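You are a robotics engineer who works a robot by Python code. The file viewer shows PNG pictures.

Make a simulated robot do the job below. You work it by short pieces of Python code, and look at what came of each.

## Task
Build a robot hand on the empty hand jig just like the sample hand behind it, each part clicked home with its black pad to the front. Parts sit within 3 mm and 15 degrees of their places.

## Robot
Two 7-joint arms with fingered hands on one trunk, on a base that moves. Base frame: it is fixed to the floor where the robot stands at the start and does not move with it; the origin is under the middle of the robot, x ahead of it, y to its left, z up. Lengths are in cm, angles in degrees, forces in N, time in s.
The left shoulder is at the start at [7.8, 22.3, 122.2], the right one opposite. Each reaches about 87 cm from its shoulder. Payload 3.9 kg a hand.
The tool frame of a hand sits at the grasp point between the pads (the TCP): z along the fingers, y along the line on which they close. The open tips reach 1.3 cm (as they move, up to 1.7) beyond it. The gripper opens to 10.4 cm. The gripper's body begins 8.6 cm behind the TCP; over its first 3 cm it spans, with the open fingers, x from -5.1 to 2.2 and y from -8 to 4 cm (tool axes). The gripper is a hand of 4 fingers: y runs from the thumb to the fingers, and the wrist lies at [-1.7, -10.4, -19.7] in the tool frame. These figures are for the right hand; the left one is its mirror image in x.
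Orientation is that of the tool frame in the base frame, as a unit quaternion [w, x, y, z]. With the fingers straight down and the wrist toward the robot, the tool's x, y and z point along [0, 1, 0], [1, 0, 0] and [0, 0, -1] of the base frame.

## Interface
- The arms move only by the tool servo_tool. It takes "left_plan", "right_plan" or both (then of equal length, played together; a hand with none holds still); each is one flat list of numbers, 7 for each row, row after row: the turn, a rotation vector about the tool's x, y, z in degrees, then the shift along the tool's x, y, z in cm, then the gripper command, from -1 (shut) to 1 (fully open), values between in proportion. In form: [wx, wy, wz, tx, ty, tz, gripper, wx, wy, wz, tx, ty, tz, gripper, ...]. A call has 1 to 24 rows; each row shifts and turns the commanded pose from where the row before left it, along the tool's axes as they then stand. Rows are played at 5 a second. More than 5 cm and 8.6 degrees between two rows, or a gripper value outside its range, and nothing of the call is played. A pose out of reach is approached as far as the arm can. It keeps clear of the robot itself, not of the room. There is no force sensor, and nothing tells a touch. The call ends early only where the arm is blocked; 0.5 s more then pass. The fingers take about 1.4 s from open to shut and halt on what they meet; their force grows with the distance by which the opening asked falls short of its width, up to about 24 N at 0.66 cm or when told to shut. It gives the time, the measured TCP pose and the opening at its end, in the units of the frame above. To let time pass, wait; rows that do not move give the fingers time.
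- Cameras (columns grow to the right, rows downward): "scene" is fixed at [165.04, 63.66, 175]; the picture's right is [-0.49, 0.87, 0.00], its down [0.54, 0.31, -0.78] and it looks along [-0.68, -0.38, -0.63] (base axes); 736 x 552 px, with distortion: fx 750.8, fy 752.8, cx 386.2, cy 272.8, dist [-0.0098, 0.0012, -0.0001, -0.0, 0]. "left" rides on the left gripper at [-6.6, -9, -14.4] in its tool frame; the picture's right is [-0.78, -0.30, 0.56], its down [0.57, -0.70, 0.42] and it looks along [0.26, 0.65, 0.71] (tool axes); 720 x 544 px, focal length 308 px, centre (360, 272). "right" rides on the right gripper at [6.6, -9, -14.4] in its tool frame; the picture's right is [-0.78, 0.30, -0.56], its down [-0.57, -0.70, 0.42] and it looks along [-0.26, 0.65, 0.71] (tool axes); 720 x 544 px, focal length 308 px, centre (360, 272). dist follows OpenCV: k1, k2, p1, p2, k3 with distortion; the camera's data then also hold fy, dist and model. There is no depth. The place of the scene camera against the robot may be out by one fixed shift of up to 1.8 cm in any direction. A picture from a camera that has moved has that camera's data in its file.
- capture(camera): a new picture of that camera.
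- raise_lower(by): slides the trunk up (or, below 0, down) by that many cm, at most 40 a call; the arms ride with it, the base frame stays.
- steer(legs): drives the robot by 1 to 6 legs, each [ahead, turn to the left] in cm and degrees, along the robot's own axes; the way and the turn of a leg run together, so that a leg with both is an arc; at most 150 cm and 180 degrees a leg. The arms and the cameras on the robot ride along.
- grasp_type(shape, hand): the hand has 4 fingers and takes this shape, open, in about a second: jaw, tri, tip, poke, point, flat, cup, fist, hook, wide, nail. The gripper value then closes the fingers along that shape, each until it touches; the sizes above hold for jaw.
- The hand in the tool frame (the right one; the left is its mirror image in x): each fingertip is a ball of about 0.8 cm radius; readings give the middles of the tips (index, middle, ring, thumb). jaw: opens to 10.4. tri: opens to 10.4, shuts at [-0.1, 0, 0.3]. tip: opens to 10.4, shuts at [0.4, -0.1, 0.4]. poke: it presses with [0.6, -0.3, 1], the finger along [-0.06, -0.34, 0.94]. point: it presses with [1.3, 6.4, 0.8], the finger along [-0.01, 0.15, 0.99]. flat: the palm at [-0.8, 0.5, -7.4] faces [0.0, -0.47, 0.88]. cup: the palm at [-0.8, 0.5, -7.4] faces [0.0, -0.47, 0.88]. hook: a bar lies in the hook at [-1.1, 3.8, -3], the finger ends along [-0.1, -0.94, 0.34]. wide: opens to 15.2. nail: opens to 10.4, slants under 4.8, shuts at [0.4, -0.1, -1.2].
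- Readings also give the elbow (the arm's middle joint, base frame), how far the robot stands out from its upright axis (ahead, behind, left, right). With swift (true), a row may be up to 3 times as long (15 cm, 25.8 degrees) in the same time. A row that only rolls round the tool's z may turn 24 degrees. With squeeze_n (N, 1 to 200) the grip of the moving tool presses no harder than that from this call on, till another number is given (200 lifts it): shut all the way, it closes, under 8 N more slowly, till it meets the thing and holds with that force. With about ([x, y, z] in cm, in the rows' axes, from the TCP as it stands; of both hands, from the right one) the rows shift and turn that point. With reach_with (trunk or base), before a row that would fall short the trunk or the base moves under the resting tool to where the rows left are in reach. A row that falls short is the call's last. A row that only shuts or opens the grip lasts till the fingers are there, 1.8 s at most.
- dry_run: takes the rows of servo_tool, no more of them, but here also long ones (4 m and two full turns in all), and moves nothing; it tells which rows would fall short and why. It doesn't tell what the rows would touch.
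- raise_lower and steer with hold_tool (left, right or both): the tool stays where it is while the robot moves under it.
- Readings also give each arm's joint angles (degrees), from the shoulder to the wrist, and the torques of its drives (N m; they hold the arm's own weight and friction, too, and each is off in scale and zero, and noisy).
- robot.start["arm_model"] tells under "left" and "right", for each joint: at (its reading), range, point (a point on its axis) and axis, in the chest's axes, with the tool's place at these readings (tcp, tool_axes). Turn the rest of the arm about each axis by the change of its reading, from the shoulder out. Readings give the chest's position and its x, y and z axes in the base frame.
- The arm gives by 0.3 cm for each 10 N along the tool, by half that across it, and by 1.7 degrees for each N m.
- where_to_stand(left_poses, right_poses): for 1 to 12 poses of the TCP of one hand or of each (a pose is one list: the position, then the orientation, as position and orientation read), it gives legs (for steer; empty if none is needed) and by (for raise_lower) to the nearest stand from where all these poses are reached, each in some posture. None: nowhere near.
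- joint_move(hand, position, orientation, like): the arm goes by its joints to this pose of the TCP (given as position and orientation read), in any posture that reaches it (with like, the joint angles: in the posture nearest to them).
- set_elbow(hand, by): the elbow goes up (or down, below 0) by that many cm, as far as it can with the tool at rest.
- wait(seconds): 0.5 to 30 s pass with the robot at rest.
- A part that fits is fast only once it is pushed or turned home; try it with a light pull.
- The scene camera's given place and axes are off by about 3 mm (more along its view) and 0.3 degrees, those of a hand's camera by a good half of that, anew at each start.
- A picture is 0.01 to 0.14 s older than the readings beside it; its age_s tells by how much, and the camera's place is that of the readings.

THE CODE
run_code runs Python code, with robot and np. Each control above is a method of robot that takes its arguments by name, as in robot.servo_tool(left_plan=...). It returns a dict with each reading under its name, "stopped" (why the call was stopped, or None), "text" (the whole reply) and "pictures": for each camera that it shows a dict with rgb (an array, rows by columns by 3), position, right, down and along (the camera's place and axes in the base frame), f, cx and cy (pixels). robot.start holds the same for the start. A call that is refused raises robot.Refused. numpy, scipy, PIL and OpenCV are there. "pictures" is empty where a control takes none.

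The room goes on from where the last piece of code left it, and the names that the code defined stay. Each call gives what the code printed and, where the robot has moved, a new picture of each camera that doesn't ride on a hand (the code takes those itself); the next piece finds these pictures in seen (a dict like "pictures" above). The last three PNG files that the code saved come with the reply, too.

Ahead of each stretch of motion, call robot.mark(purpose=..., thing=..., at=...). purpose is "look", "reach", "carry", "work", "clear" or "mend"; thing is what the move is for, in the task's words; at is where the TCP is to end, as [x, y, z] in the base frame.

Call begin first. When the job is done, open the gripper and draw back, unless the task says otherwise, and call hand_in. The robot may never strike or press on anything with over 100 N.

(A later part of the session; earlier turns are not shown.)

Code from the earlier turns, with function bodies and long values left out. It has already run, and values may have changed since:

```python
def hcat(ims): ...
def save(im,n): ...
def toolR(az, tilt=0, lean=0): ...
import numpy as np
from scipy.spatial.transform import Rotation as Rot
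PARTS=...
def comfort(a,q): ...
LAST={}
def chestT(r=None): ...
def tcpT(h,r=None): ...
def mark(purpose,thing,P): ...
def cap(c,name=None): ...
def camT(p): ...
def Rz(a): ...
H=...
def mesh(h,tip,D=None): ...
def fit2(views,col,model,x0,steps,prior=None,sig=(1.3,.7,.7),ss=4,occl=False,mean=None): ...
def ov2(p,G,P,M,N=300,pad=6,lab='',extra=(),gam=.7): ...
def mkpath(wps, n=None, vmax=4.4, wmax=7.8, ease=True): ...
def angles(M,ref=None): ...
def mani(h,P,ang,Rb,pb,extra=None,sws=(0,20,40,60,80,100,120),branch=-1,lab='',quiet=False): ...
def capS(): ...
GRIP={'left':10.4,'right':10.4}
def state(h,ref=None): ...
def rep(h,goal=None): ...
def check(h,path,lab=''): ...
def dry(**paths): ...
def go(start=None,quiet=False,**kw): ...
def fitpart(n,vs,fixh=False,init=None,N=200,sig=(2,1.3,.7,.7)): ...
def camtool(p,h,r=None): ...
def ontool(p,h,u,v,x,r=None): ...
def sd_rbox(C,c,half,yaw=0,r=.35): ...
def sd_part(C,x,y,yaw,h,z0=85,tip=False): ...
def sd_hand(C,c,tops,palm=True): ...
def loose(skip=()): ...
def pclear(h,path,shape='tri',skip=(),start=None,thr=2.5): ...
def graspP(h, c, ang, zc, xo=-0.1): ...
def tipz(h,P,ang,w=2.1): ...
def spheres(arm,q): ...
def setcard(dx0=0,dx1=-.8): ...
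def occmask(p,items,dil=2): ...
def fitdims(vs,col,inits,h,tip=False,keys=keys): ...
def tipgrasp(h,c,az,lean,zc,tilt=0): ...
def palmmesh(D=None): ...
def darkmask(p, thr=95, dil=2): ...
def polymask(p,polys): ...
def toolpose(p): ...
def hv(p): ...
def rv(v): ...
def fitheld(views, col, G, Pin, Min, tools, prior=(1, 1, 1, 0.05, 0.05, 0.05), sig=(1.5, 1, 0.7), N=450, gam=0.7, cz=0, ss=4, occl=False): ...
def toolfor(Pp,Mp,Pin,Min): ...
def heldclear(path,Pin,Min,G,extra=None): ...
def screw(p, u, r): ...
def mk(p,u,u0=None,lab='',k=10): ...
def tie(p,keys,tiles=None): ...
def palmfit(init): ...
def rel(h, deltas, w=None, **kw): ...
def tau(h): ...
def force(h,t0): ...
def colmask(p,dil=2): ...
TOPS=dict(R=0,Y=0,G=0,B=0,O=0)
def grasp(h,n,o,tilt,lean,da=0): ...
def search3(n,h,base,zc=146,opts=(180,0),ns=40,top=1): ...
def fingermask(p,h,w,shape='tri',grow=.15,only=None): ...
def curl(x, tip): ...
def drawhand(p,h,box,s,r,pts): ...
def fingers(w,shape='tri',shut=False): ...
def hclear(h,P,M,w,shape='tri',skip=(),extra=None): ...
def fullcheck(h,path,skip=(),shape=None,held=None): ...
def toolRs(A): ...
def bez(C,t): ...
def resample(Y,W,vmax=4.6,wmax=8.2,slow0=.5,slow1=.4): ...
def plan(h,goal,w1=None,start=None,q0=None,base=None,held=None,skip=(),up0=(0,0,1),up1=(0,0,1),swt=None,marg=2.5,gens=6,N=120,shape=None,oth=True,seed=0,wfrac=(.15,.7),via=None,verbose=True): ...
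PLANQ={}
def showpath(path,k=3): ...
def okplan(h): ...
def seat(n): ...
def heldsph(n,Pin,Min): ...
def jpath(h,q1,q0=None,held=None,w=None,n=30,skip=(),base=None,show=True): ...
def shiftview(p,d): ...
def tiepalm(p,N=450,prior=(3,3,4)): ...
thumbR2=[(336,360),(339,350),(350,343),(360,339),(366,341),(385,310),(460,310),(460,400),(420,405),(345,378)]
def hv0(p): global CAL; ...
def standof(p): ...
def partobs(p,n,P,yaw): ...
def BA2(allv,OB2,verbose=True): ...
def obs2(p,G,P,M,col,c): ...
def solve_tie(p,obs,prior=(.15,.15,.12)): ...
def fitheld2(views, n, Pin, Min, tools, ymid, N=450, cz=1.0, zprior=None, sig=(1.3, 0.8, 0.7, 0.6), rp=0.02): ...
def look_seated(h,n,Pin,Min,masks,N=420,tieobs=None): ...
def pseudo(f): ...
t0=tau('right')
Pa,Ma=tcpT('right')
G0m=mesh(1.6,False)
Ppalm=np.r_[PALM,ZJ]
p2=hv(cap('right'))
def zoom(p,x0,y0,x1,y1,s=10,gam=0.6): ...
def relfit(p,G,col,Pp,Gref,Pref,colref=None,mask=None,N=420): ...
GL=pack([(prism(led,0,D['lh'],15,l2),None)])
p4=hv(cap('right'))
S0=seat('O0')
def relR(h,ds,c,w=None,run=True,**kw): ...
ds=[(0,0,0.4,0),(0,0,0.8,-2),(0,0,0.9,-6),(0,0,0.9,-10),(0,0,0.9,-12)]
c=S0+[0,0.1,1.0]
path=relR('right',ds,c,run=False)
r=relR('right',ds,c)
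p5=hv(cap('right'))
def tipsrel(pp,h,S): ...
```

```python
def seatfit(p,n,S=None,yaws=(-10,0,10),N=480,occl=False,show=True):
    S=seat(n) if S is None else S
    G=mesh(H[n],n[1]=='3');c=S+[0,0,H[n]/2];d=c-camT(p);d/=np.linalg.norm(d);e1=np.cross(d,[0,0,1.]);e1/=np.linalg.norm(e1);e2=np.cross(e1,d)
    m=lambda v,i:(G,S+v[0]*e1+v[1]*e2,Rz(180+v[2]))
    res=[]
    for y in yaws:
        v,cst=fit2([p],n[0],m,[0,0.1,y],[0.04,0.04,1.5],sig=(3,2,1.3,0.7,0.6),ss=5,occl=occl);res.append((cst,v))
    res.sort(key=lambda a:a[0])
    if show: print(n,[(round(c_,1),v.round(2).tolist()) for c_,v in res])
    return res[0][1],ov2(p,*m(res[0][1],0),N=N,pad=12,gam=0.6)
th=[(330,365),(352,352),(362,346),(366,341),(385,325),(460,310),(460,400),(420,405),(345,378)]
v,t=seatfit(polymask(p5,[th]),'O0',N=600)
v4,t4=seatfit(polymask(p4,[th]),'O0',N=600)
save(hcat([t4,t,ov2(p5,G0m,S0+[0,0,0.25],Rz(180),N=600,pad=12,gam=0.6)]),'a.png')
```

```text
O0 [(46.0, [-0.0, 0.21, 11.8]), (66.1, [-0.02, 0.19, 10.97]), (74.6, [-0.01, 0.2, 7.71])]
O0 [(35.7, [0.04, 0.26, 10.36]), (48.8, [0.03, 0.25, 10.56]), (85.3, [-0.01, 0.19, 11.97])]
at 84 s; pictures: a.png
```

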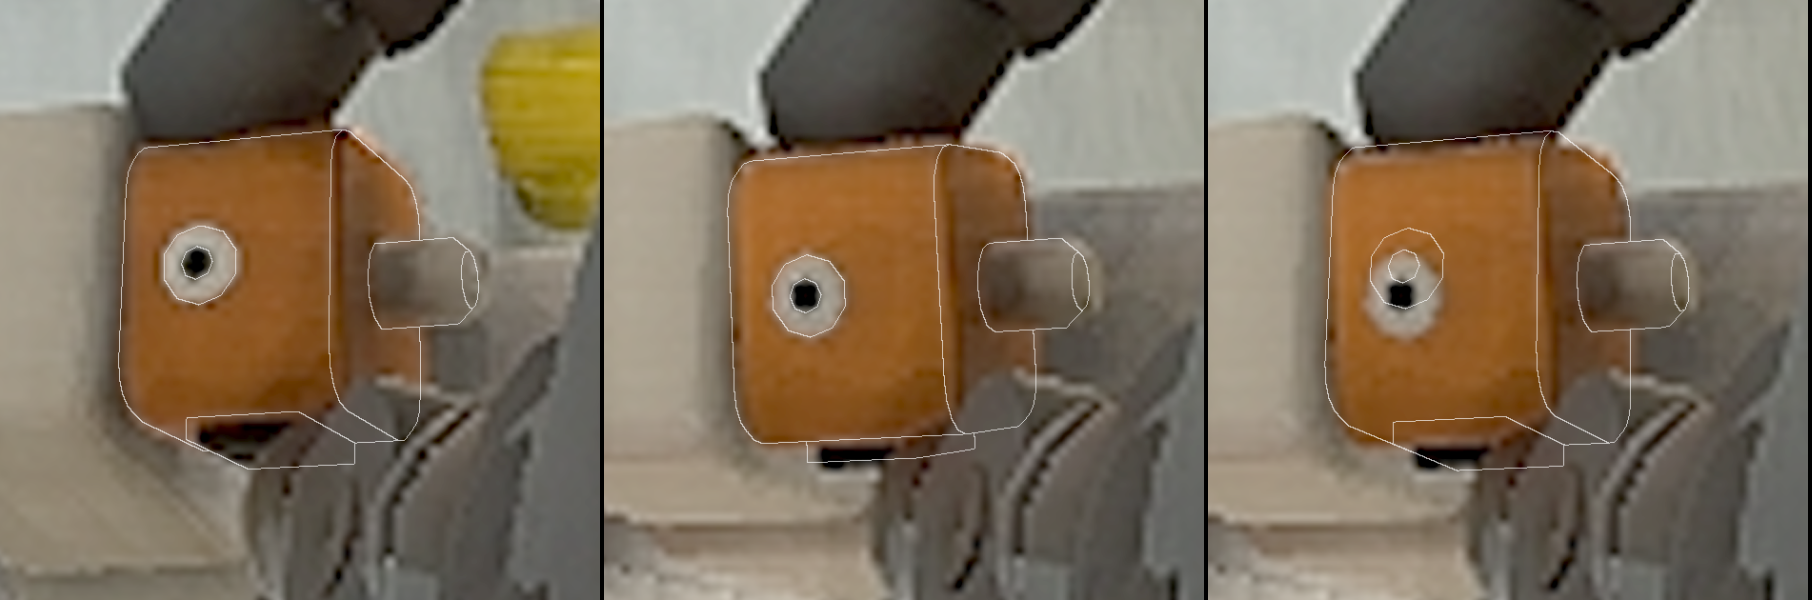

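```python
ds=[(0,-0.03,0,-4),(0,-0.07,0,-9),(0,-0.1,0,-13),(0,-0.1,0,-15)]
path=relR('right',ds,c,run=False)
dry(right=path)
print(hclear('right',path[-1][0],path[-1][1],1.6,'tip',skip=('O0',)))
fullcheck('right',path,skip=('O0',),shape='tip')
print([ (j['range']) for j in robot.start['arm_model']['right']['joints']] if 'joints' in robot.start['arm_model']['right'] else robot.start['arm_model']['right'].keys())
```

```text
dry right every row is in reach | right fingertips at the last pose, as now bent (base frame): [[61.4, 28.5, 90.9], [63.9, 30.0, 96.5], [62.9, 30.8, 98.1], [60.7, 31.3, 91.8]]
{'table': 5.4838419988991465, 'wall': 41.72612379027655, 'card': 7.513532761297569, 'strut': 15.9701859040853, 'card2': 42.49978749394846, 'sample': 27.124949681483663, 'foot': 9.717417208912329, 'tubes': 7.888850348336651, 'rods': 56.08855390343005, 'loose': 3.847014361278536, 'built': -0.10790828239250749}
 right 4 rows; ik err 0.01 comfort 5.0 end q [  -4.  -12.  -61.   61.  -50. -110.   90.] sw -15.0 {'built': 3.3, 'self': 5.0}
   hand {'built': -0.11} 
dict_keys(['at', 'range', 'point', 'axis', 'slides', 'tcp', 'tool_axes'])
at 84 s; pictures: scene
```

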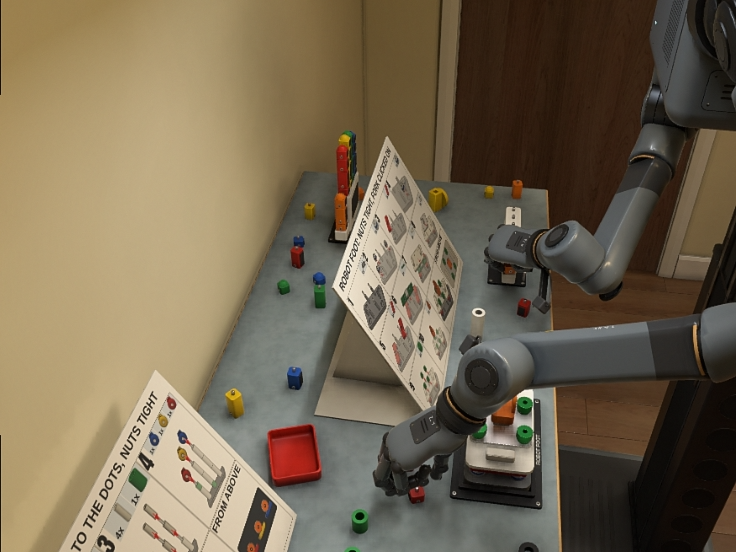

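```python
ds=[(0,-0.03,0.05,-4),(0,-0.07,0.1,-9),(0,-0.1,0.1,-13),(0,-0.1,0.1,-15)]
mark('mend','orange knuckle (thumb)',path[-1][0])
t5=tau('right')
r=relR('right',ds,c)
print('now',(tcpT('right')[0]-Pa).round(2), force('right',t5).round(1), LAST['right_gripper_width'], r['stopped'])
p6=hv(cap('right'))
print(tipsrel(p6,'right',S0),LAST['right_fingertips']);rep('right')
save(hcat([zoom(p,290,295,385,375,s=6) for p in (p4,p5,p6)]),'a.png')
v,t=seatfit(polymask(p6,[th]),'O0',N=600)
save(hcat([t,ov2(p6,G0m,S0+[0,0,0.25],Rz(180),N=600,pad=12,gam=0.6)]),'b.png')
```

```text
now [ 0.56  0.19 -0.7 ] [-2.8  2.5  2.8] 1.56 None
[[1.42, -0.01, 0.87], [0.82, 2.75, 6.47], [-0.25, 2.15, 8.12], [-1.54, 0.19, 1.81]] [[0.75, 1.01, 0.21], [-1.06, -0.2, -5.67], [-2.95, -0.43, -6.44], [-1.33, -1.3, 0.03]]
right P[ 8.6  37.87 91.81] ang[-43.1 -11.1 -34.1] w1.56 sw0 q[   4.   -5.  -72.   65.  -34. -115.   96.] zc145.9 {'built': 3.1}
O0 [(29.4, [-0.03, 0.23, 9.19]), (30.0, [-0.04, 0.23, 9.13]), (58.4, [-0.08, 0.22, 3.39])]
at 85 s; pictures: scene, a.png, b.png
```

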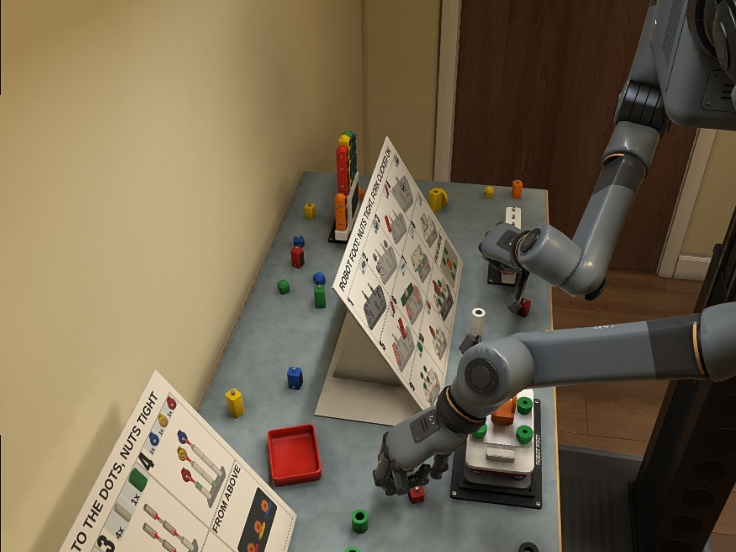

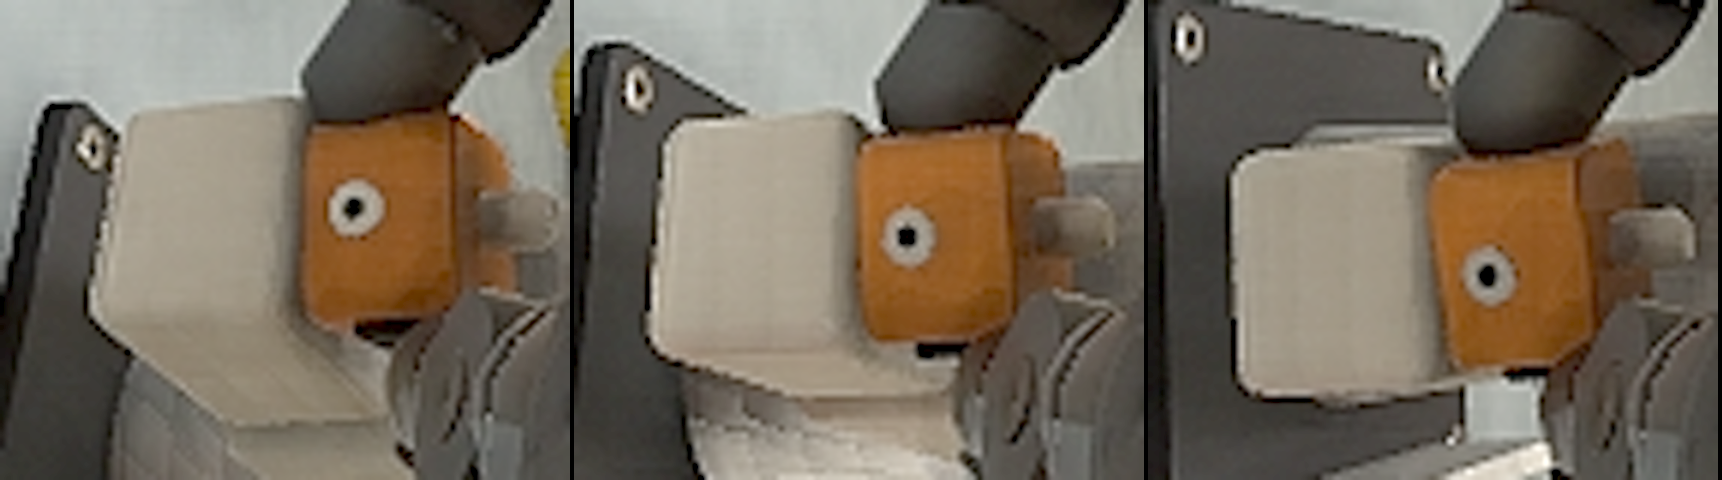

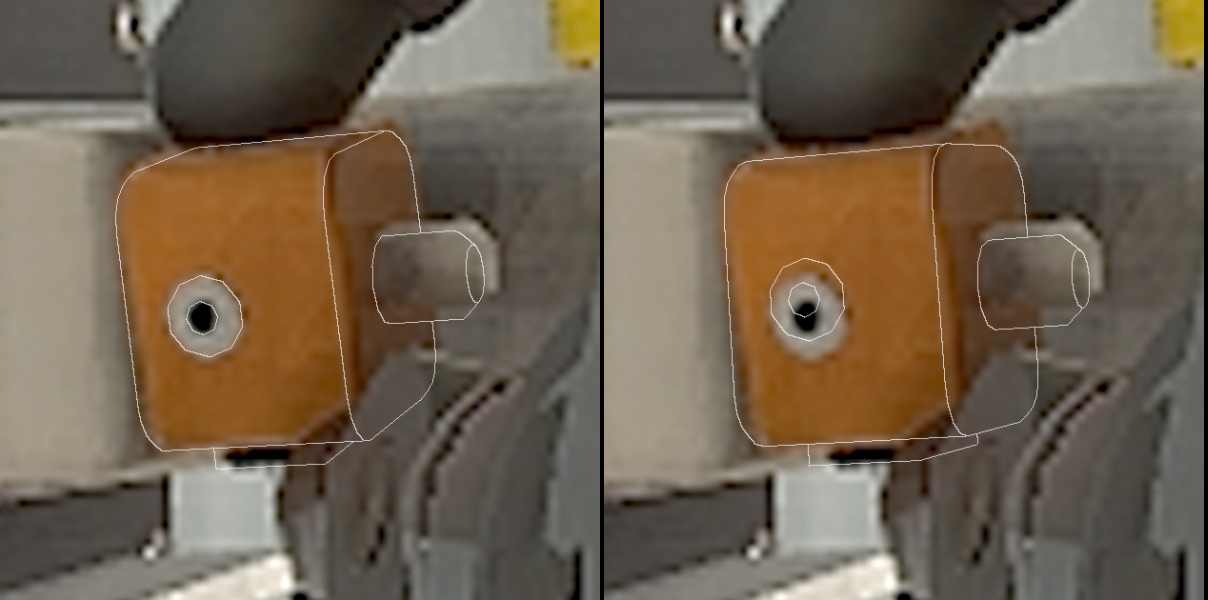

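```python
for n in ['plan','okplan','grasp','toolfor','heldsph','seat','mani','fullcheck','mark']:
    print('==',n);print(pseudo(globals()[n]))
```

```text
== plan
ARM h BSUBSCR: SDEREF:a base COPY: TO_BOOL: POP_JUMP_:to L1 POP_TOP: chestT CALL: UNPACK_SE: SDEREF:Rb SDEREF:pb np LATTR:array|self goal 0 BSUBSCR: float CALL: np LATTR:array|self goal 1 BSUBSCR: float CALL: SWAP: SDEREF:P1 SDEREF:A1 start COPY: TO_BOOL: POP_JUMP_:to L2 POP_TOP: state h REFAZ LATTR:get|self h CALL: ('ref',) CALL_KW: UNPACK_SE: SDEREF:P0 SDEREF:A0 SDEREF:w0 q0 POP_JUMP_:to L3 qnow h CALL: JUMP_FORW:to L4 q0 SDEREF:q0 w1 POP_JUMP_:to L5 w0 JUMP_FORW:to L6 w1 SDEREF:w1 np LATTR:random LATTR:default_rng|self seed CALL: SFAST:rg np LATTR:linspace|self 0 1 33 CALL: 1 None BSLICE: SDEREF:t shape COPY: TO_BOOL: POP_JUMP_:to L7 POP_TOP: SHAPE h BSUBSCR: SFAST:shape np LATTR:array|self a LATTR:m 1 1 BUILD_LIS: CALL: SFAST:m np LATTR:array|self up0 float CALL: SDEREF:u0 np LATTR:array|self up1 float CALL: SDEREF:u1 w0 w1 wfrac BUILD_TUP: <code object <lambda> at 0x7f999bec7210, file "<string>", line 23> MAKE_FUNC: SET_FUNCT:closure SFAST:wf BUILD_LIS: SDEREF:FP BUILD_LIS: SDEREF:FR wf t CALL: GET_ITER: FOR_ITER:to L10 SFAST:w fingers max w 2 CALL: shape w 2.25 COMPARE_O:< CALL: UNPACK_SE: SFAST:fp SFAST:fr fp None None 2 BUILD_SLI: BSUBSCR: m BOP:* SFAST:fp fr None None 2 BUILD_SLI: BSUBSCR: 0.05 BOP:+ SFAST:fr held POP_JUMP_:to L9 np LATTR:vstack|self fp held 0 BSUBSCR: BUILD_LIS: CALL: SFAST:fp np LATTR:r_ fr held 1 BSUBSCR: BUILD_TUP: BSUBSCR: SFAST:fr FP LATTR:append|self fp CALL: POP_TOP: FR LATTR:append|self fr CALL: POP_TOP: JUMP_BACK:to L8 END_FOR: POP_TOP: np LATTR:array|self FP CALL: SDEREF:FP np LATTR:array|self FR CALL: SDEREF:FR BUILD_MAP: EXTRA DICT_UPDA: oth True IS_OP: POP_JUMP_:to L11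 other h Rb pb CALL: JUMP_FORW:to L12 oth COPY: TO_BOOL: POP_JUMP_:to L12 POP_TOP: BUILD_MAP: DICT_UPDA: SDEREF:ex loose skip CALL: SDEREF:lo A0 A1 P0 P1 u0 u1 BUILD_TUP: <code object ctrl at 0x556f1cc85dd0, file "<string>", line 30> MAKE_FUNC: SET_FUNCT:closure SDEREF:ctrl (False,) A0 FP FR P0 P1 Rb a ctrl ex h lo marg pb q0 swt t BUILD_TUP: <code object ev at 0x556f1f5b7a50, file "<string>", line 35> MAKE_FUNC: SET_FUNCT:closure SET_FUNCT:defaults SFAST:ev np LATTR:linalg LATTR:norm|self P1 P0 BOP:- CALL: SFAST:D np LATTR:clip|self D 40 BOP:/ 0.25 1 CALL: SFAST:k np LATTR:array|self 8 k BOP:* 8 k BOP:* 0 0 8 k BOP:* 0 0 0 0 0 8 k BOP:* 0 0 0 0.05 0.05 BUILD_LIS: CALL: SFAST:mu np LATTR:array|self BUILD_LIS: (4, 4, 10, 10, 9, 30, 8, 8, 10, 10, 9, 30, 8, 8, 0.1, 0.1) LIST_EXTE: CALL: k BOP:* SFAST:sd None SFAST:best via POP_JUMP_:to L13 mu 2 5 COPY: COPY: COPY: BSLICE: via 0 BSUBSCR: BOP:+= SWAP: SWAP: SWAP: SSLICE: mu 8 11 COPY: COPY: COPY: BSLICE: via 1 BSUBSCR: BOP:+= SWAP: SWAP: SWAP: SSLICE: range gens CALL: GET_ITER: FOR_ITER:to L16 SFAST:g mu sd rg LATTR:standard_normal|self N 16 BUILD_TUP: CALL: BOP:* BOP:+ SFAST:x mu x 0 SSUBSCR: best POP_JUMP_:to L15 best 1 BSUBSCR: x 1 SSUBSCR: ev x CALL: SFAST:c np LATTR:argsort|self c CALL: SFAST:o c o 0 BSUBSCR: BSUBSCR: x o 0 BSUBSCR: BSUBSCR: BUILD_TUP: SFAST:best x o None N 8 BOP:// BSLICE: BSUBSCR: SFAST:el el LATTR:mean|self 0 CALL: SFAST:mu 0.75 el LATTR:std|self 0 CALL: BOP:* 0.2 sd BOP:* BOP:+ SFAST:sd JUMP_BACK:to L14 END_FOR: POP_TOP: ev best 1 BSUBSCR: None BSUBSCR: True CALL: UNPACK_SE: SFAST:inf SFAST:q1 np LATTR:linspace|self 0 1 300 CALL: SFAST:tt resample bez ctrl best 1 BSUBSCR: None BSUBSCR: CALL: 0 BSUBSCR: tt CALL: wf tt CALL: CALL: SFAST:path verbose TO_BOOL: POP_JUMP_:to L19 print 'plan' h len path CALL: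 'rows cost' round best 0 BSUBSCR: 1 CALL: inf LATTR:items|self CALL: GET_ITER: LFAST_AND:k LFAST_AND:v SWAP: BUILD_MAP: SWAP: GET_ITER: FOR_ITER:to L18 UNPACK_SE: SFAST:k SFAST:v k float v CALL: MAP_ADD: JUMP_BACK:to L17 END_FOR: POP_TOP: SWAP: SFAST:v SFAST:k q1 LATTR:round|self 0 CALL: CALL: POP_TOP: q1 PLANQ h SSUBSCR: inf PLANI h SSUBSCR: path RETURN_VA: SWAP: POP_TOP: SWAP: SFAST:v SFAST:k RERAISE:
== okplan
PLANI h BSUBSCR: SFAST_LFA:i, i 'err' BSUBSCR: 0.25 COMPARE_O:< COPY: TO_BOOL: POP_JUMP_:to L1 POP_TOP: i 'arm' BSUBSCR: 1.0 COMPARE_O:> COPY: TO_BOOL: POP_JUMP_:to L1 POP_TOP: i 'hand' BSUBSCR: -0.5 COMPARE_O:> COPY: TO_BOOL: POP_JUMP_:to L1 POP_TOP: i 'comfort' BSUBSCR: 1 COMPARE_O:> RETURN_VA:
== grasp
PARTS n BSUBSCR: None 3 BSLICE: UNPACK_SE: SFAST_SFA:x, y SFAST_LFA:pad, pad o BOP:+ da BOP:+ LFAST_LFA:tilt, lean BUILD_TUP: SFAST:ang H n BSUBSCR: SFAST:hh np LATTR:array|self LFAST_LFA:x, y BUILD_LIS: CALL: o (0, 180) CONTAINS_: POP_JUMP_:to L1 0.07 np LATTR:array|self np LATTR:cos|self np LATTR:radians|self pad CALL: CALL: np LATTR:sin|self np LATTR:radians|self pad CALL: CALL: BUILD_LIS: CALL: BOP:* JUMP_FORW:to L2 0 BOP:+ SFAST:c graspP LFAST_LFA:h, c ang 86 CALL: SFAST:P tipz LFAST_LFA:h, P ang CALL: 85 BOP:- SFAST:tz max 0.95 min hh 1.6 BOP:- 1.9 CALL: CALL: SFAST_LFA:lo, lo tz LATTR:min|self CALL: BOP:- SFAST:up tz LATTR:max|self CALL: up BOP:+ hh 0.45 BOP:- COMPARE_O:bool(>) POP_JUMP_:to L3 max 0.95 tz LATTR:min|self CALL: BOP:- hh 0.45 BOP:- tz LATTR:max|self CALL: BOP:- CALL: SFAST:up P 0 0 up BUILD_LIS: BOP:+ LFAST_LFA:ang, tz up BOP:+ BUILD_TUP: RETURN_VA:
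== toolfor
LFAST_LFA:Mp, Min LATTR:T BOP:@ SFAST:M np LATTR:array|self Pp CALL: LFAST_LFA:M, Pin BOP:@ BOP:- M BUILD_TUP: RETURN_VA:
== heldsph
np LATTR:linspace|self 0.9 max H n BSUBSCR: 0.7 BOP:- 0.9 CALL: 3 CALL: SFAST_LFA:zs, Pin np LATTR:c_ 0 zs BOP:* 0 zs BOP:* zs BUILD_TUP: BSUBSCR: Min LATTR:T BOP:@ BOP:+ np LATTR:full|self 3 1.0 CALL: BUILD_TUP: RETURN_VA:
== seat
n 0 BSUBSCR: SFAST:k np LATTR:array|self PALM 0 BSUBSCR: PALM 1 BSUBSCR: DY k BSUBSCR: BOP:+ Z0 k BSUBSCR: TOPS k BSUBSCR: BOP:+ BUILD_LIS: CALL: RETURN_VA:
== mani
manifold LFAST_LFA:h, P toolR ang CALL_FUNC: LFAST_LFA:Rb, pb extra 500 False ('ns', 'show') CALL_KW: SFAST:q len q CALL: TO_BOOL: POP_JUMP_:to L1 BUILD_MAP: RETURN_VA: LFAST_LFA:q, q None None BUILD_SLI: 5 BUILD_TUP: BSUBSCR: branch BOP:* 0 COMPARE_O:> BSUBSCR: SFAST:q len q CALL: TO_BOOL: POP_JUMP_:to L2 print lab 'none' CALL: POP_TOP: BUILD_MAP: RETURN_VA: swivel LFAST_LFA:h, q CALL: SFAST:sw clear ARM h BSUBSCR: LFAST_LFA:q, Rb LFAST_LFA:pb, extra True ('names',) CALL_KW: SDEREF:D np LATTR:min|self list D LATTR:values|self CALL: CALL: 0 CALL: SFAST:c BUILD_MAP: SFAST:out '' SFAST:s sws GET_ITER: FOR_ITER:to L5 SFAST:t np LATTR:abs|self LFAST_LFA:sw, t BOP:- CALL: LATTR:argmin|self CALL: SDEREF:i abs sw i BSUBSCR: t BOP:- CALL: 8 COMPARE_O:bool(<) POP_JUMP_:to L4 JUMP_BACK:to L3 q i BSUBSCR: LFAST_LFA:out, t SSUBSCR: s ' ' t FORMAT_SI: ':' c i BSUBSCR: '.1f' FORMAT_WI: min D D i BUILD_TUP: <code object <lambda> at 0x7f999b75bd70, file "code25", line 10> MAKE_FUNC: SET_FUNCT:closure ('key',) CALL_KW: None 2 BSLICE: FORMAT_SI: '/' comfort ARM h BSUBSCR: q i BSUBSCR: CALL: '.0f' FORMAT_WI: BUILD_STR: BOP:+= SFAST:s JUMP_BACK:to L3 END_FOR: POP_TOP: quiet TO_BOOL: POP_JUMP_:to L6 print LFAST_LFA:lab, h 0 BSUBSCR: LFAST_LFA:ang, s CALL: POP_TOP: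 out RETURN_VA:
== fullcheck
check LFAST_LFA:h, path CALL: POP_TOP: pclear LFAST_LFA:h, path shape COPY: TO_BOOL: POP_JUMP_:to L1 POP_TOP: SHAPE h BSUBSCR: skip BUILD_LIS: tcpT h CALL: LIST_EXTE: max GRIP h BSUBSCR: 2.1 CALL: LIST_APPE: CALL_INTR:INTRINSIC_LIST_TO_TUPLE ('skip', 'start') CALL_KW: SFAST:c print '   hand' LFAST_LFA:c, held TO_BOOL: POP_JUMP_:to L2 'held' heldclear path BUILD_LIS: held LIST_EXTE: CALL_INTR:INTRINSIC_LIST_TO_TUPLE CALL_FUNC: BUILD_TUP: CALL: POP_TOP: RETURN_CO:None '' CALL: POP_TOP: RETURN_CO:None
== mark
robot LATTR:mark|self LFAST_LFA:purpose, thing T2B P CALL: GET_ITER: LFAST_AND:v SWAP: BUILD_LIS: SWAP: GET_ITER: FOR_ITER:to L2 SFAST:v float v CALL: LIST_APPE: JUMP_BACK:to L1 END_FOR: POP_TOP: SWAP: SFAST:v ('purpose', 'thing', 'at') CALL_KW: POP_TOP: RETURN_CO:None SWAP: POP_TOP: SWAP: SFAST:v RERAISE:
at 85 s; pictures: none, as the robot has not moved
```

```python
vL=hv(cap('left'));vS=capS()
v,ts=fitpart('R0',[vL,vS],fixh=True,N=300)
v2,ts2=fitpart('O1',[vS],fixh=True,N=300)
save(hcat(ts+ts2),'a.png')
PARTS['R0'][:3] if isinstance(PARTS['R0'],list) else None
print(PARTS['R0'],PARTS['O1'],type(PARTS['R0']))
g=grasp('right','O1',0,0,0);print(g)
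TOPS['O']=1.6
P0,A0,w0=state('right');print(P0,A0,w0)
pathR=plan('right',(g[0]+[0,0,5.5],g[1]),w1=3.6,start=(P0,A0,3.6),up0=(-0.1,0.45,0.9),skip=('O0',),swt=None)
print(okplan('right'));showpath(pathR,2)
```

```text
R0 [19.76 83.44 19.79  1.6 ] dev 0.13 52.2
O1 [  6.88   3.83 -73.13   3.6 ] dev 0.0 11.1
(np.float64(19.772331940276914), np.float64(83.37932275028548), np.float64(20.66653465510609), 0) (np.float64(6.8789293556908), np.float64(3.791341199921531), np.float64(-77.55696021430194), 88) <class 'tuple'>
(array([ 6.99,  3.76, 87.3 ]), (np.float64(-77.55696021430194), 0, 0), array([1.9 , 1.92, 1.97]))
[ 8.6  37.87 91.81] [-43.09 -11.14 -34.08] 0
plan right 12 rows cost 17.2 {'err': 0.01, 'arm': 3.2, 'hand': 0.02, 'handmin': 0.62, 'comfort': 0.0, 'sw': 32.0, 'len': 45.0} [-33.  25. -22. 111. -27. -78. 105.]
False
(11,38,97|-46,-10,-30) > (16,32,99|-50,-8,-24) > (15,24,98|-56,-7,-17) > (11,16,96|-63,-5,-10) > (8,8,94|-72,-3,-4) > (7,4,93|-78,0,0)
at 85 s; pictures: a.png
```

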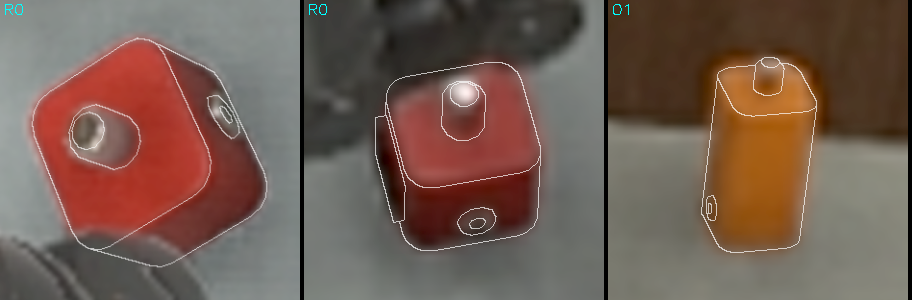

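```python
am=robot.start['arm_model']
print(np.array(am['right']['range']).tolist());print(np.array(am['left']['range']).tolist())
Rb,pb=chestT()
def manis(h,P,ang,base=None,extra=None,lab='',sws=(-40,-20,0,20,40,60,80,100,120)):
    Rb,pb=base or chestT()
    for br in (-1,1):
        o=mani(h,P,ang,Rb,pb,extra=extra,sws=sws,branch=br,lab=lab+('-' if br<0 else '+'))
        for k,q in o.items(): print('      ',k,q.round(0))
manis('right',g[0],g[1],lab='O1 grasp')
Pp=seat('O1')+[0,0,2.3]
manis('right',Pp,(-176,0,0),lab='O1 place180')
manis('right',Pp,(4,0,0),lab='O1 place0')
g2=grasp('right','O1',180,0,0);manis('right',g2[0],g2[1],lab='O1 grasp180')
print(pseudo(comfort))
```

```text
[[-66.0, 170.0], [-23.0, 147.0], [-147.0, 147.0], [2.0, 144.0], [-164.0, 164.0], [-115.0, 115.0], [-172.0, 172.0]]
[[-66.0, 170.0], [-23.0, 147.0], [-147.0, 147.0], [2.0, 144.0], [-164.0, 164.0], [-115.0, 115.0], [-172.0, 172.0]]
O1 grasp- r (np.float64(-77.55696021430194), 0, 0)  -20:-2.2se/2 0:1.8se/19 20:4.1ta/35 40:4.1ta/38 60:4.1ta/38 80:4.1ta/28 100:4.1ta/12 120:4.1ta/1
       -20 [-29. -21.   9.  95. -53. -49.  77.]
       0 [-32.  -4.  -4.  96. -45. -59.  89.]
       20 [-31.  14. -16.  98. -35. -67. 102.]
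       40 [-28.  28. -27. 100. -26. -73. 114.]
       60 [-23.  41. -38. 102. -17. -77. 125.]
       80 [ -8.  58. -59. 105.  -4. -79. 144.]
       100 [ 13.  66. -87. 108.   6. -78. 160.]
       120 [  31.   67. -108.  109.   12.  -75.  171.]
O1 grasp+ r (np.float64(-77.55696021430194), 0, 0)  -20:-2.5se/1 0:2.2se/14 20:4.1ta/8 40:4.1ta/1 100:4.1ta/1 120:4.1ta/7
       -20 [ -31.  -22.   23.  111.  146.   49. -129.]
       0 [ -33.   -5.   11.  110.  150.   59. -114.]
       20 [ -33.   12.    1.  109.  156.   67. -100.]
       40 [-30.  26.  -7. 108. 163.  73. -88.]
       100 [  18.   67.  -74.  103. -163.   77.  -36.]
       120 [  34.   66.  -93.  102. -157.   74.  -27.]
O1 place180- r (-176, 0, 0)  20:8.3ca/2 40:8.3ca/9 60:8.3ca/22 80:8.3ca/34 100:8.3ca/43 120:8.3ca/31
       20 [  15.   14.  -55.   96.   52. -113. -119.]
       40 [  23.   20.  -63.   97.   63. -106. -114.]
       60 [  37.   27.  -77.   99.   77.  -93. -109.]
       80 [  51.   29.  -89.   99.   89.  -81. -108.]
       100 [  66.   27. -104.   99.  103.  -67. -109.]
       120 [  79.   21. -116.   97.  118.  -55. -114.]
O1 place180+ r (-176, 0, 0)  20:4.3ca/2 40:3.8ca/9 60:3.5ca/21 80:3.4ca/35 100:3.6ca/37 120:4.1ca/18
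       20 [  15.   12.  -41.   79. -140.  113.   38.]
       40 [  23.   18.  -52.   78. -125.  106.   44.]
       60 [  36.   25.  -70.   77. -106.   94.   50.]
       80 [ 52.  27. -91.  76. -87.  80.  51.]
       100 [  66.   25. -110.   77.  -68.   67.   48.]
       120 [  80.   18. -129.   79.  -45.   55.   40.]
O1 place0- r (4, 0, 0)  -40:-2.4se/22 -20:3.9se/34 0:10.2se/33 20:11.2ta/31 40:11.2ta/29 60:11.2ta/28 80:11.2ta/19 100:11.2ta/8 120:11.2ta/1
       -40 [-44.  -1. -44. 109. -46. -42.  34.]
       -20 [-32.  14. -52. 110. -43. -51.  51.]
       0 [-17.  28. -63. 111. -38. -61.  68.]
       20 [ -2.  36. -77. 113. -31. -68.  83.]
       40 [ 17.  41. -93. 115. -24. -75.  99.]
       60 [  38.   40. -112.  116.  -15.  -79.  116.]
       80 [  56.   34. -128.  117.   -6.  -80.  133.]
       100 [  71.   24. -139.  119.    2.  -79.  149.]
       120 [  81.   14. -146.  119.    9.  -76.  161.]
O1 place0+ r (4, 0, 0)  -40:2.2se/1 -20:5.5se/5 0:11.1se/4 20:11.2ta/1 100:11.2ta/1 120:11.2ta/8
       -40 [ -44.    1.  -28.  121.  161.   44. -171.]
       -20 [ -39.    7.  -31.  121.  159.   48. -162.]
       0 [ -21.   26.  -43.  122.  160.   60. -137.]
       20 [  -7.   35.  -54.  122.  163.   67. -122.]
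       100 [  74.   21. -121.  115. -163.   78.  -46.]
       120 [  83.   11. -128.  113. -156.   75.  -35.]
O1 grasp180- r (np.float64(102.44303978569806), 0, 0)  -40:4.0se/7 -20:4.1ta/3 0:4.1ta/5 20:4.1ta/14 40:4.1ta/21 60:4.1ta/32 80:4.1ta/43 100:4.1ta/54 120:4.1ta/49
       -40 [  28.  -14.   78.   76.  -19. -108. -163.]
       -20 [  13.  -11.   56.   80.    1. -112. -150.]
       0 [   0.   -2.   35.   83.   23. -110. -137.]
       20 [ -11.   15.   15.   87.   48. -101. -122.]
       40 [ -13.   25.    5.   88.   60.  -94. -117.]
       60 [ -14.   39.   -7.   89.   74.  -83. -112.]
       80 [ -12.   52.  -19.   90.   87.  -72. -110.]
       100 [  -4.   63.  -36.   90.  100.  -61. -111.]
       120 [  10.   72.  -58.   90.  115.  -51. -115.]
O1 grasp180+ r (np.float64(102.44303978569806), 0, 0)  -40:3.8se/6 0:4.1ta/2 20:4.1ta/11 40:4.1ta/20 60:4.1ta/30 80:4.1ta/42 100:4.1ta/54 120:4.1ta/65
       -40 [ 29. -15.  97.  86. 150. 109.  -4.]
       0 [  -2.    1.   49.   75. -162.  109.   26.]
       20 [  -7.   10.   36.   72. -147.  104.   34.]
       40 [ -11.   23.   18.   69. -127.   95.   42.]
       60 [ -12.   36.    1.   67. -108.   85.   47.]
       80 [ -9.  50. -20.  67. -87.  73.  48.]
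       100 [ -1.  63. -45.  68. -66.  61.  45.]
       120 [ 15.  71. -75.  72. -43.  50.  38.]
np LATTR:minimum|self LFAST_LFA:q, a LATTR:rng None None BUILD_SLI: 0 BUILD_TUP: BSUBSCR: BOP:- a LATTR:rng None None BUILD_SLI: 1 BUILD_TUP: BSUBSCR: q BOP:- CALL: LATTR:min|self -1 CALL: RETURN_VA:
at 85 s; pictures: none, as the robot has not moved
```

```python
print(pseudo(graspP));print(pseudo(tipz));print(pseudo(fingers)[:3000])
def placepose(h,n,P,ang,yaw=0,S=None):
    x,y,pad=PARTS[n][:3];M=toolR(*ang);Pin=M.T@(np.array([x,y,85.])-P);Min=M.T@Rz(pad)
    return toolfor(seat(n) if S is None else S,Rz(180+yaw),Pin,Min)+(Pin,Min)
for lean in (0,-8,-12,-16):
  for zc in (2.3,2.7):
    P,ang,tz=grasp('right','O1',180,0,lean);up=zc-tz.mean();P=P+[0,0,up]
    Pq,Mq,_,_=placepose('right','O1',P,ang,3)
    print(lean,(tz+up).round(2),Pq.round(2),round(hclear('right',Pq,Mq,2.0,'tri',skip=('O1',))['built'],2),round(hclear('right',Pq,Mq,3.4,'tri',skip=('O1',))['built'],2))
print(LAST['left_fingertips'],LAST['left_gripper_width'])
```

```text
toolR ang CALL_FUNC: SFAST:M np LATTR:array|self c 0 BSUBSCR: c 1 BSUBSCR: zc BUILD_LIS: CALL: M np LATTR:array|self xo ARM h BSUBSCR: LATTR:m BOP:* 0.02 0.37 BUILD_LIS: CALL: BOP:@ BOP:- RETURN_VA:
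np LATTR:array|self 0.78 w 2 BOP:/ 0.8 BOP:+ 0.4 BUILD_LIS: -1.1 w 2 BOP:/ 0.8 BOP:+ 0.38 BUILD_LIS: 0 w UNARY_NEG: 2 BOP:/ 0.8 BOP:- 0.33 BUILD_LIS: BUILD_LIS: CALL: ARM h BSUBSCR: LATTR:m 1 1 BUILD_LIS: BOP:* SFAST_LFA:fp, P fp toolR ang CALL_FUNC: LATTR:T BOP:@ BOP:+ None None BUILD_SLI: 2 BUILD_TUP: BSUBSCR: RETURN_VA:
shape 'tip' COMPARE_O:bool(==) POP_JUMP_:to L1 w 0.4 BOP:- SDEREF:w w 2 BOP:/ 0.8 BOP:+ SFAST:t BUILD_LIS: SFAST:out t BUILD_TUP: w BUILD_TUP: <code object fing at 0x7f999a4188f0, file "<string>", line 5> MAKE_FUNC: SET_FUNCT:closure SET_FUNCT:defaults SFAST:fing (0,) shut BUILD_TUP: <code object curled at 0x7f9995cb1070, file "<string>", line 8> MAKE_FUNC: SET_FUNCT:closure SET_FUNCT:defaults SFAST:curled LFAST_LFA:out, fing 0.7 0.045 w BOP:* BOP:+ 1.2 0 LFAST_LFA:t, shape 'tip' COMPARE_O:bool(==) POP_JUMP_:to L2 0.3 JUMP_FORW:to L3 0 BOP:- CALL: BOP:+= SFAST:out LFAST_LFA:out, shape 'tip' COMPARE_O:bool(!=) POP_JUMP_:to L4 fing -1.1 -1.1 0.5 CALL: JUMP_FORW:to L5 curled -1.1 0.5 CALL: BOP:+= SFAST:out LFAST_LFA:out, shape 'jaw' COMPARE_O:bool(==) POP_JUMP_:to L6 fing -3 0.05 w BOP:* BOP:- -3.6 0 CALL: JUMP_FORW:to L7 curled -3.2 CALL: BOP:+= SFAST:out LFAST_LFA:t, shape 'tip' COMPARE_O:bool(==) POP_JUMP_:to L8 0.28 JUMP_FORW:to L9 0 BOP:+ SFAST:t2 0 t2 0.45 BOP:+ UNARY_NEG: -1.6 BUILD_LIS: SFAST:ip 0 2.9 0.2 w BOP:* BOP:+ UNARY_NEG: -4.6 BUILD_LIS: SFAST:mc out seg 0 t2 UNARY_NEG: 0.33 BUILD_LIS: ip 0.85 1.05 3 CALL: seg LFAST_LFA:ip, mc 1.05 1.4 4 CALL: 1 None BSLICE: BOP:+ seg mc BUILD_LIS: (0, -2.5, -8.5) LIST_EXTE: 1.4 2.0 4 CALL: 1 None BSLICE: BOP:+ BOP:+= SFAST:out np LATTR:array|self out GET_ITER: LFAST_AND:o SWAP: BUILD_LIS: SWAP: GET_ITER: FOR_ITER:to L11 SFAST_LFA:o, o 0 BSUBSCR: LIST_APPE: JUMP_BACK:to L10 END_FOR: POP_TOP: SWAP: SFAST:o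 CALL: np LATTR:array|self out GET_ITER: LFAST_AND:o SWAP: BUILD_LIS: SWAP: GET_ITER: FOR_ITER:to L13 SFAST_LFA:o, o 1 BSUBSCR: LIST_APPE: JUMP_BACK:to L12 END_FOR: POP_TOP: SWAP: SFAST:o CALL: BUILD_TUP: RETURN_VA: SWAP: POP_TOP: SWAP: SFAST:o RERAISE: SWAP: POP_TOP: SWAP: SFAST:o RERAISE:
0 [2.27 2.29 2.34] [ 8.23 37.66 94.82] 0.49 0.39
0 [2.67 2.69 2.74] [ 8.23 37.66 95.22] 0.49 0.79
-8 [2.15 2.43 2.32] [ 8.23 37.71 94.8 ] 0.5 0.9
-8 [2.55 2.83 2.72] [ 8.23 37.71 95.2 ] 0.5 0.9
-12 [2.09 2.5  2.32] [ 8.23 37.73 94.79] 0.51 0.91
-12 [2.49 2.9  2.72] [ 8.23 37.73 95.19] 0.51 0.91
-16 [2.03 2.56 2.31] [ 8.23 37.75 94.78] 0.52 0.92
-16 [2.43 2.96 2.71] [ 8.23 37.75 95.18] 0.52 0.92
[[-0.92, 2.63, 0.44], [1.09, 2.58, 0.44], [2.94, -0.7, -5.41], [-0.04, -2.67, 0.37]] 3.72
at 85 s; pictures: none, as the robot has not moved
```

```python
def grasp2(h,n,o,tilt,lean,zc=None,da=0):
    P,ang,tz=grasp(h,n,o,tilt,lean,da)
    if zc is not None:
        up=zc-tz.mean();P=P+[0,0,up];tz=tz+up
    return P,ang,tz
g=grasp2('right','O1',180,0,-8,2.6);print(g)
P0,A0,w0=state('right')
Pm,Am=P0+[0,1.0,2.5],A0+[6,0,0]
pre=[(P0,toolR(*A0),3.4)]+mkpath([(P0,A0,3.4),(P0+[0,0.3,1.0],A0+[2,0,0],3.4),(Pm,Am,3.4)],n=2,ease=False)
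fullcheck('right',pre,skip=('O0',),shape='tip')
best=None
for seed in (0,1):
    pth=plan('right',(g[0]+[0,0,5.0],g[1]),w1=3.4,start=(P0,A0+[0,0,0],3.4),up0=(0,0.4,0.9),skip=('O0',),swt=40,seed=seed)
    showpath(pth,2)
    if best is None or len(pth)<len(best): best=pth
pathR=best
```

```text
(array([ 6.75,  3.67, 87.95]), (np.float64(102.44303978569806), 0, -8), array([2.45, 2.73, 2.62]))
 right 3 rows; ik err 0.01 comfort 0.0 end q [   2.   -5.  -72.   70.  -41. -115.   88.] sw -2.0 {'built': 2.8}
   hand {'built': -0.14} 
plan right 20 rows cost 43.8 {'err': 0.02, 'arm': 5.3, 'hand': 0.08, 'handmin': 0.79, 'comfort': 0.0, 'sw': 96.0, 'len': 48.0} [-17.  66. -26.  83. -69.  61.  44.]
(9,39,97|-32,-10,-32) > (11,33,103|-16,-7,-29) > (11,27,104|0,-5,-25) > (11,23,103|16,-4,-21) > (10,18,102|31,-3,-18) > (9,14,101|47,-3,-15) > (8,11,99|62,-2,-13) > (7,8,97|78,-1,-11) > (7,5,95|94,-1,-9) > (7,4,93|102,0,-8)
plan right 20 rows cost 43.9 {'err': 0.03, 'arm': 5.5, 'hand': 0.07, 'handmin': 0.77, 'comfort': 0.0, 'sw': 93.0, 'len': 51.0} [-18.  64. -23.  82. -71.  62.  45.]
(10,39,98|-38,-11,-33) > (12,37,103|-21,-9,-30) > (13,32,105|-5,-9,-27) > (13,26,105|12,-8,-24) > (12,20,104|28,-7,-21) > (11,14,102|44,-6,-18) > (9,9,100|61,-5,-15) > (8,5,97|77,-3,-12) > (7,4,94|93,-1,-10) > (7,4,93|102,0,-8)
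at 85 s; pictures: none, as the robot has not moved
```

```python
Pq,Mq,Pin,Min=placepose('right','O1',g[0],g[1],3)
Aq=angles(Mq,0);print(Pq,Aq)
q1=PLANQ['right'].copy()
pth=plan('right',(Pq+[0,0,1.5],Aq),w1=2,start=(g[0],np.array(g[1]),2.0),q0=q1,held=heldsph('O1',Pin,Min),skip=('O1',),swt=None,shape='tri')
showpath(pth,2)
dry(right=pathR)
print(pseudo(dry));print(pseudo(check))
```

```text
[ 8.23 37.71 95.1 ] [ 3. -0. -8.]
plan right 16 rows cost 27.0 {'err': 0.08, 'arm': 3.8, 'hand': 0.0, 'handmin': 0.47, 'comfort': 10.0, 'sw': 7.0, 'len': 47.0} [ -8.  28. -72. 113. -37. -77.  70.]
(6,4,92|93,-1,-8) > (5,6,95|77,-3,-9) > (5,9,97|61,-5,-10) > (6,14,99|45,-6,-10) > (7,20,101|29,-7,-10) > (9,29,103|15,-7,-10) > (9,37,101|7,-2,-8) > (8,38,97|3,-0,-8)
dry right every row is in reach | right fingertips at the last pose, as now bent (base frame): [[29.0, 20.6, 92.6], [28.7, 19.0, 98.7], [29.5, 17.4, 99.6], [28.3, 17.5, 93.1]]
BUILD_LIS: SFAST:out paths LATTR:items|self CALL: GET_ITER: FOR_ITER:to L2 UNPACK_SE: SFAST_SFA:h, path robot LATTR:dry_run () BUILD_MAP: h '_plan' BOP:+ torows BUILD_LIS: tcpT h CALL: LIST_EXTE: path None 24 BSLICE: LIST_APPE: CALL_INTR:INTRINSIC_LIST_TO_TUPLE CALL_FUNC: BUILD_MAP: DICT_MERG: CALL_FUNC: SFAST:r print 'dry' LFAST_LFA:h, r 'text' BSUBSCR: None 400 BSLICE: LATTR:replace|self '\n' ' | ' CALL: CALL: POP_TOP: JUMP_BACK:to L1 END_FOR: POP_TOP: RETURN_CO:None
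chestT CALL: UNPACK_SE: SFAST_SFA:Rb, pb simpath h qnow h CALL: LFAST_LFA:path, Rb pb BUILD_MAP: EXTRA DICT_UPDA: other h CALL: DICT_UPDA: CALL: UNPACK_SE: SFAST_SFA:qs, es SFAST:D print LFAST_LFA:lab, h len path CALL: 'rows; ik err' es LATTR:max|self CALL: LATTR:round|self 2 CALL: 'comfort' comfort ARM h BSUBSCR: qs CALL: LATTR:min|self CALL: LATTR:round|self 0 CALL: 'end q' qs -1 BSUBSCR: LATTR:round|self 0 CALL: 'sw' swivel LFAST_LFA:h, qs -1 BSUBSCR: CALL: LATTR:round|self 0 CALL: summ D CALL: CALL: POP_TOP: qs RETURN_VA:
at 85 s; pictures: scene
```

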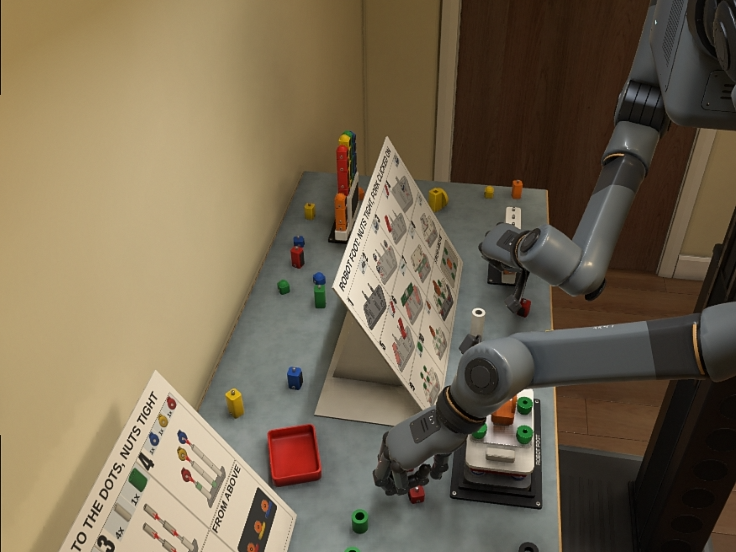

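```python
mark('clear','orange knuckle (thumb)',P0)
rel('right',[(0,0,0,3.4)])
print(tcpT('right')[0].round(2),angles(tcpT('right')[1]).round(1),LAST['right_gripper_width'])
p7=hv(cap('right'))
mark('reach','long orange piece (thumb)',g[0]+[0,0,5])
r=go(right=pathR)
vS=capS()
v,t=seatfit(p7,'O0',S=S0,N=500)
v,t2=seatfit(vS,'O0',S=S0,N=500)
save(hcat([t,t2]),'a.png')
```

```text
[ 8.08 37.59 91.42] [-43.6 -10.8 -35. ] 3.77
right P[ 6.98  3.49 92.94] ang[102.8   0.   -8.1] w3.64 sw110 q[ -8.  76. -44.  84. -54.  52.  39.] zc146.2 {} err[ 0.22 -0.18 -0.01] [-0.  -0.1  0.4]
O0 [(101.2, [0.01, 0.21, -7.09]), (115.4, [0.04, 0.15, -31.1]), (120.8, [0.03, 0.14, 25.71])]
O0 [(12.6, [0.1, 0.12, 13.68]), (19.2, [0.11, 0.12, -5.73]), (23.1, [0.11, 0.12, -6.98])]
at 91 s; pictures: scene, a.png
```

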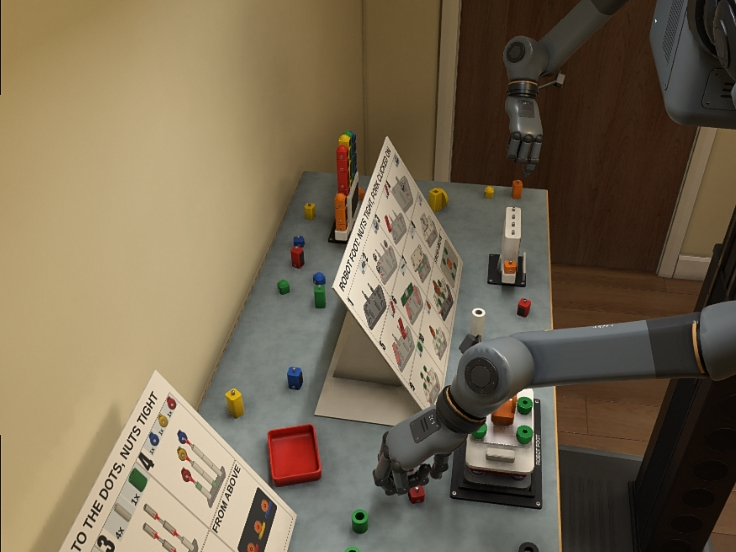

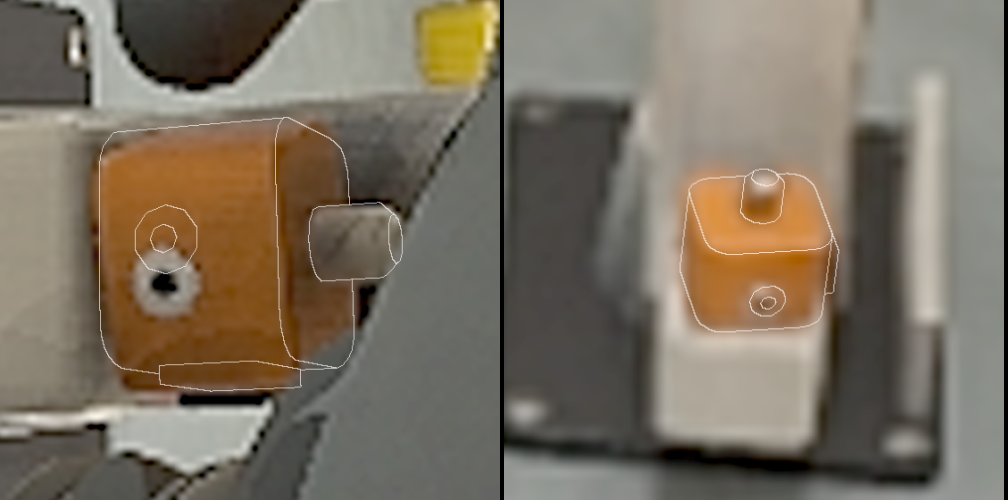

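```python
save(zoom(p7,300,300,400,385,s=10),'b.png')
def seatfit(p,n,S=None,yaws=(-10,0,10),N=480,occl=False,show=True,offs=((0,0.1),)):
    S=seat(n) if S is None else S
    G=mesh(H[n],n[1]=='3');c=S+[0,0,H[n]/2];d=c-camT(p);d/=np.linalg.norm(d);e1=np.cross(d,[0,0,1.]);e1/=np.linalg.norm(e1);e2=np.cross(e1,d)
    m=lambda v,i:(G,S+v[0]*e1+v[1]*e2,Rz(180+v[2]))
    res=[]
    for o in offs:
      for y in yaws:
        v,cst=fit2([p],n[0],m,[o[0],o[1],y],[0.04,0.04,1.5],sig=(2,1.3,0.7,0.6,0.6),ss=5,occl=occl);res.append((cst,v))
    res.sort(key=lambda a:a[0])
    if show: print(n,[(round(c_,1),v.round(2).tolist()) for c_,v in res])
    return res[0][1],ov2(p,*m(res[0][1],0),N=N,pad=12,gam=0.6)
v,t=seatfit(polymask(p7,[[(352,365),(365,358),(378,335),(385,320),(460,310),(460,400),(350,400)]]),'O0',S=S0,yaws=(6,10,14),offs=((0.08,0.2),),N=600)
v,t2=seatfit(vS,'O0',S=S0,yaws=(4,8,12,16),offs=((0.1,0.1),),N=600)
save(hcat([t,t2]),'a.png')
```

```text
O0 [(46.8, [0.04, 0.2, 13.06]), (48.0, [0.04, 0.2, 13.29]), (53.4, [0.03, 0.19, 13.89])]
O0 [(12.6, [0.1, 0.12, 12.71]), (12.7, [0.1, 0.12, 14.14]), (13.0, [0.1, 0.12, 13.34]), (13.5, [0.1, 0.11, 12.74])]
at 91 s; pictures: b.png, a.png
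```

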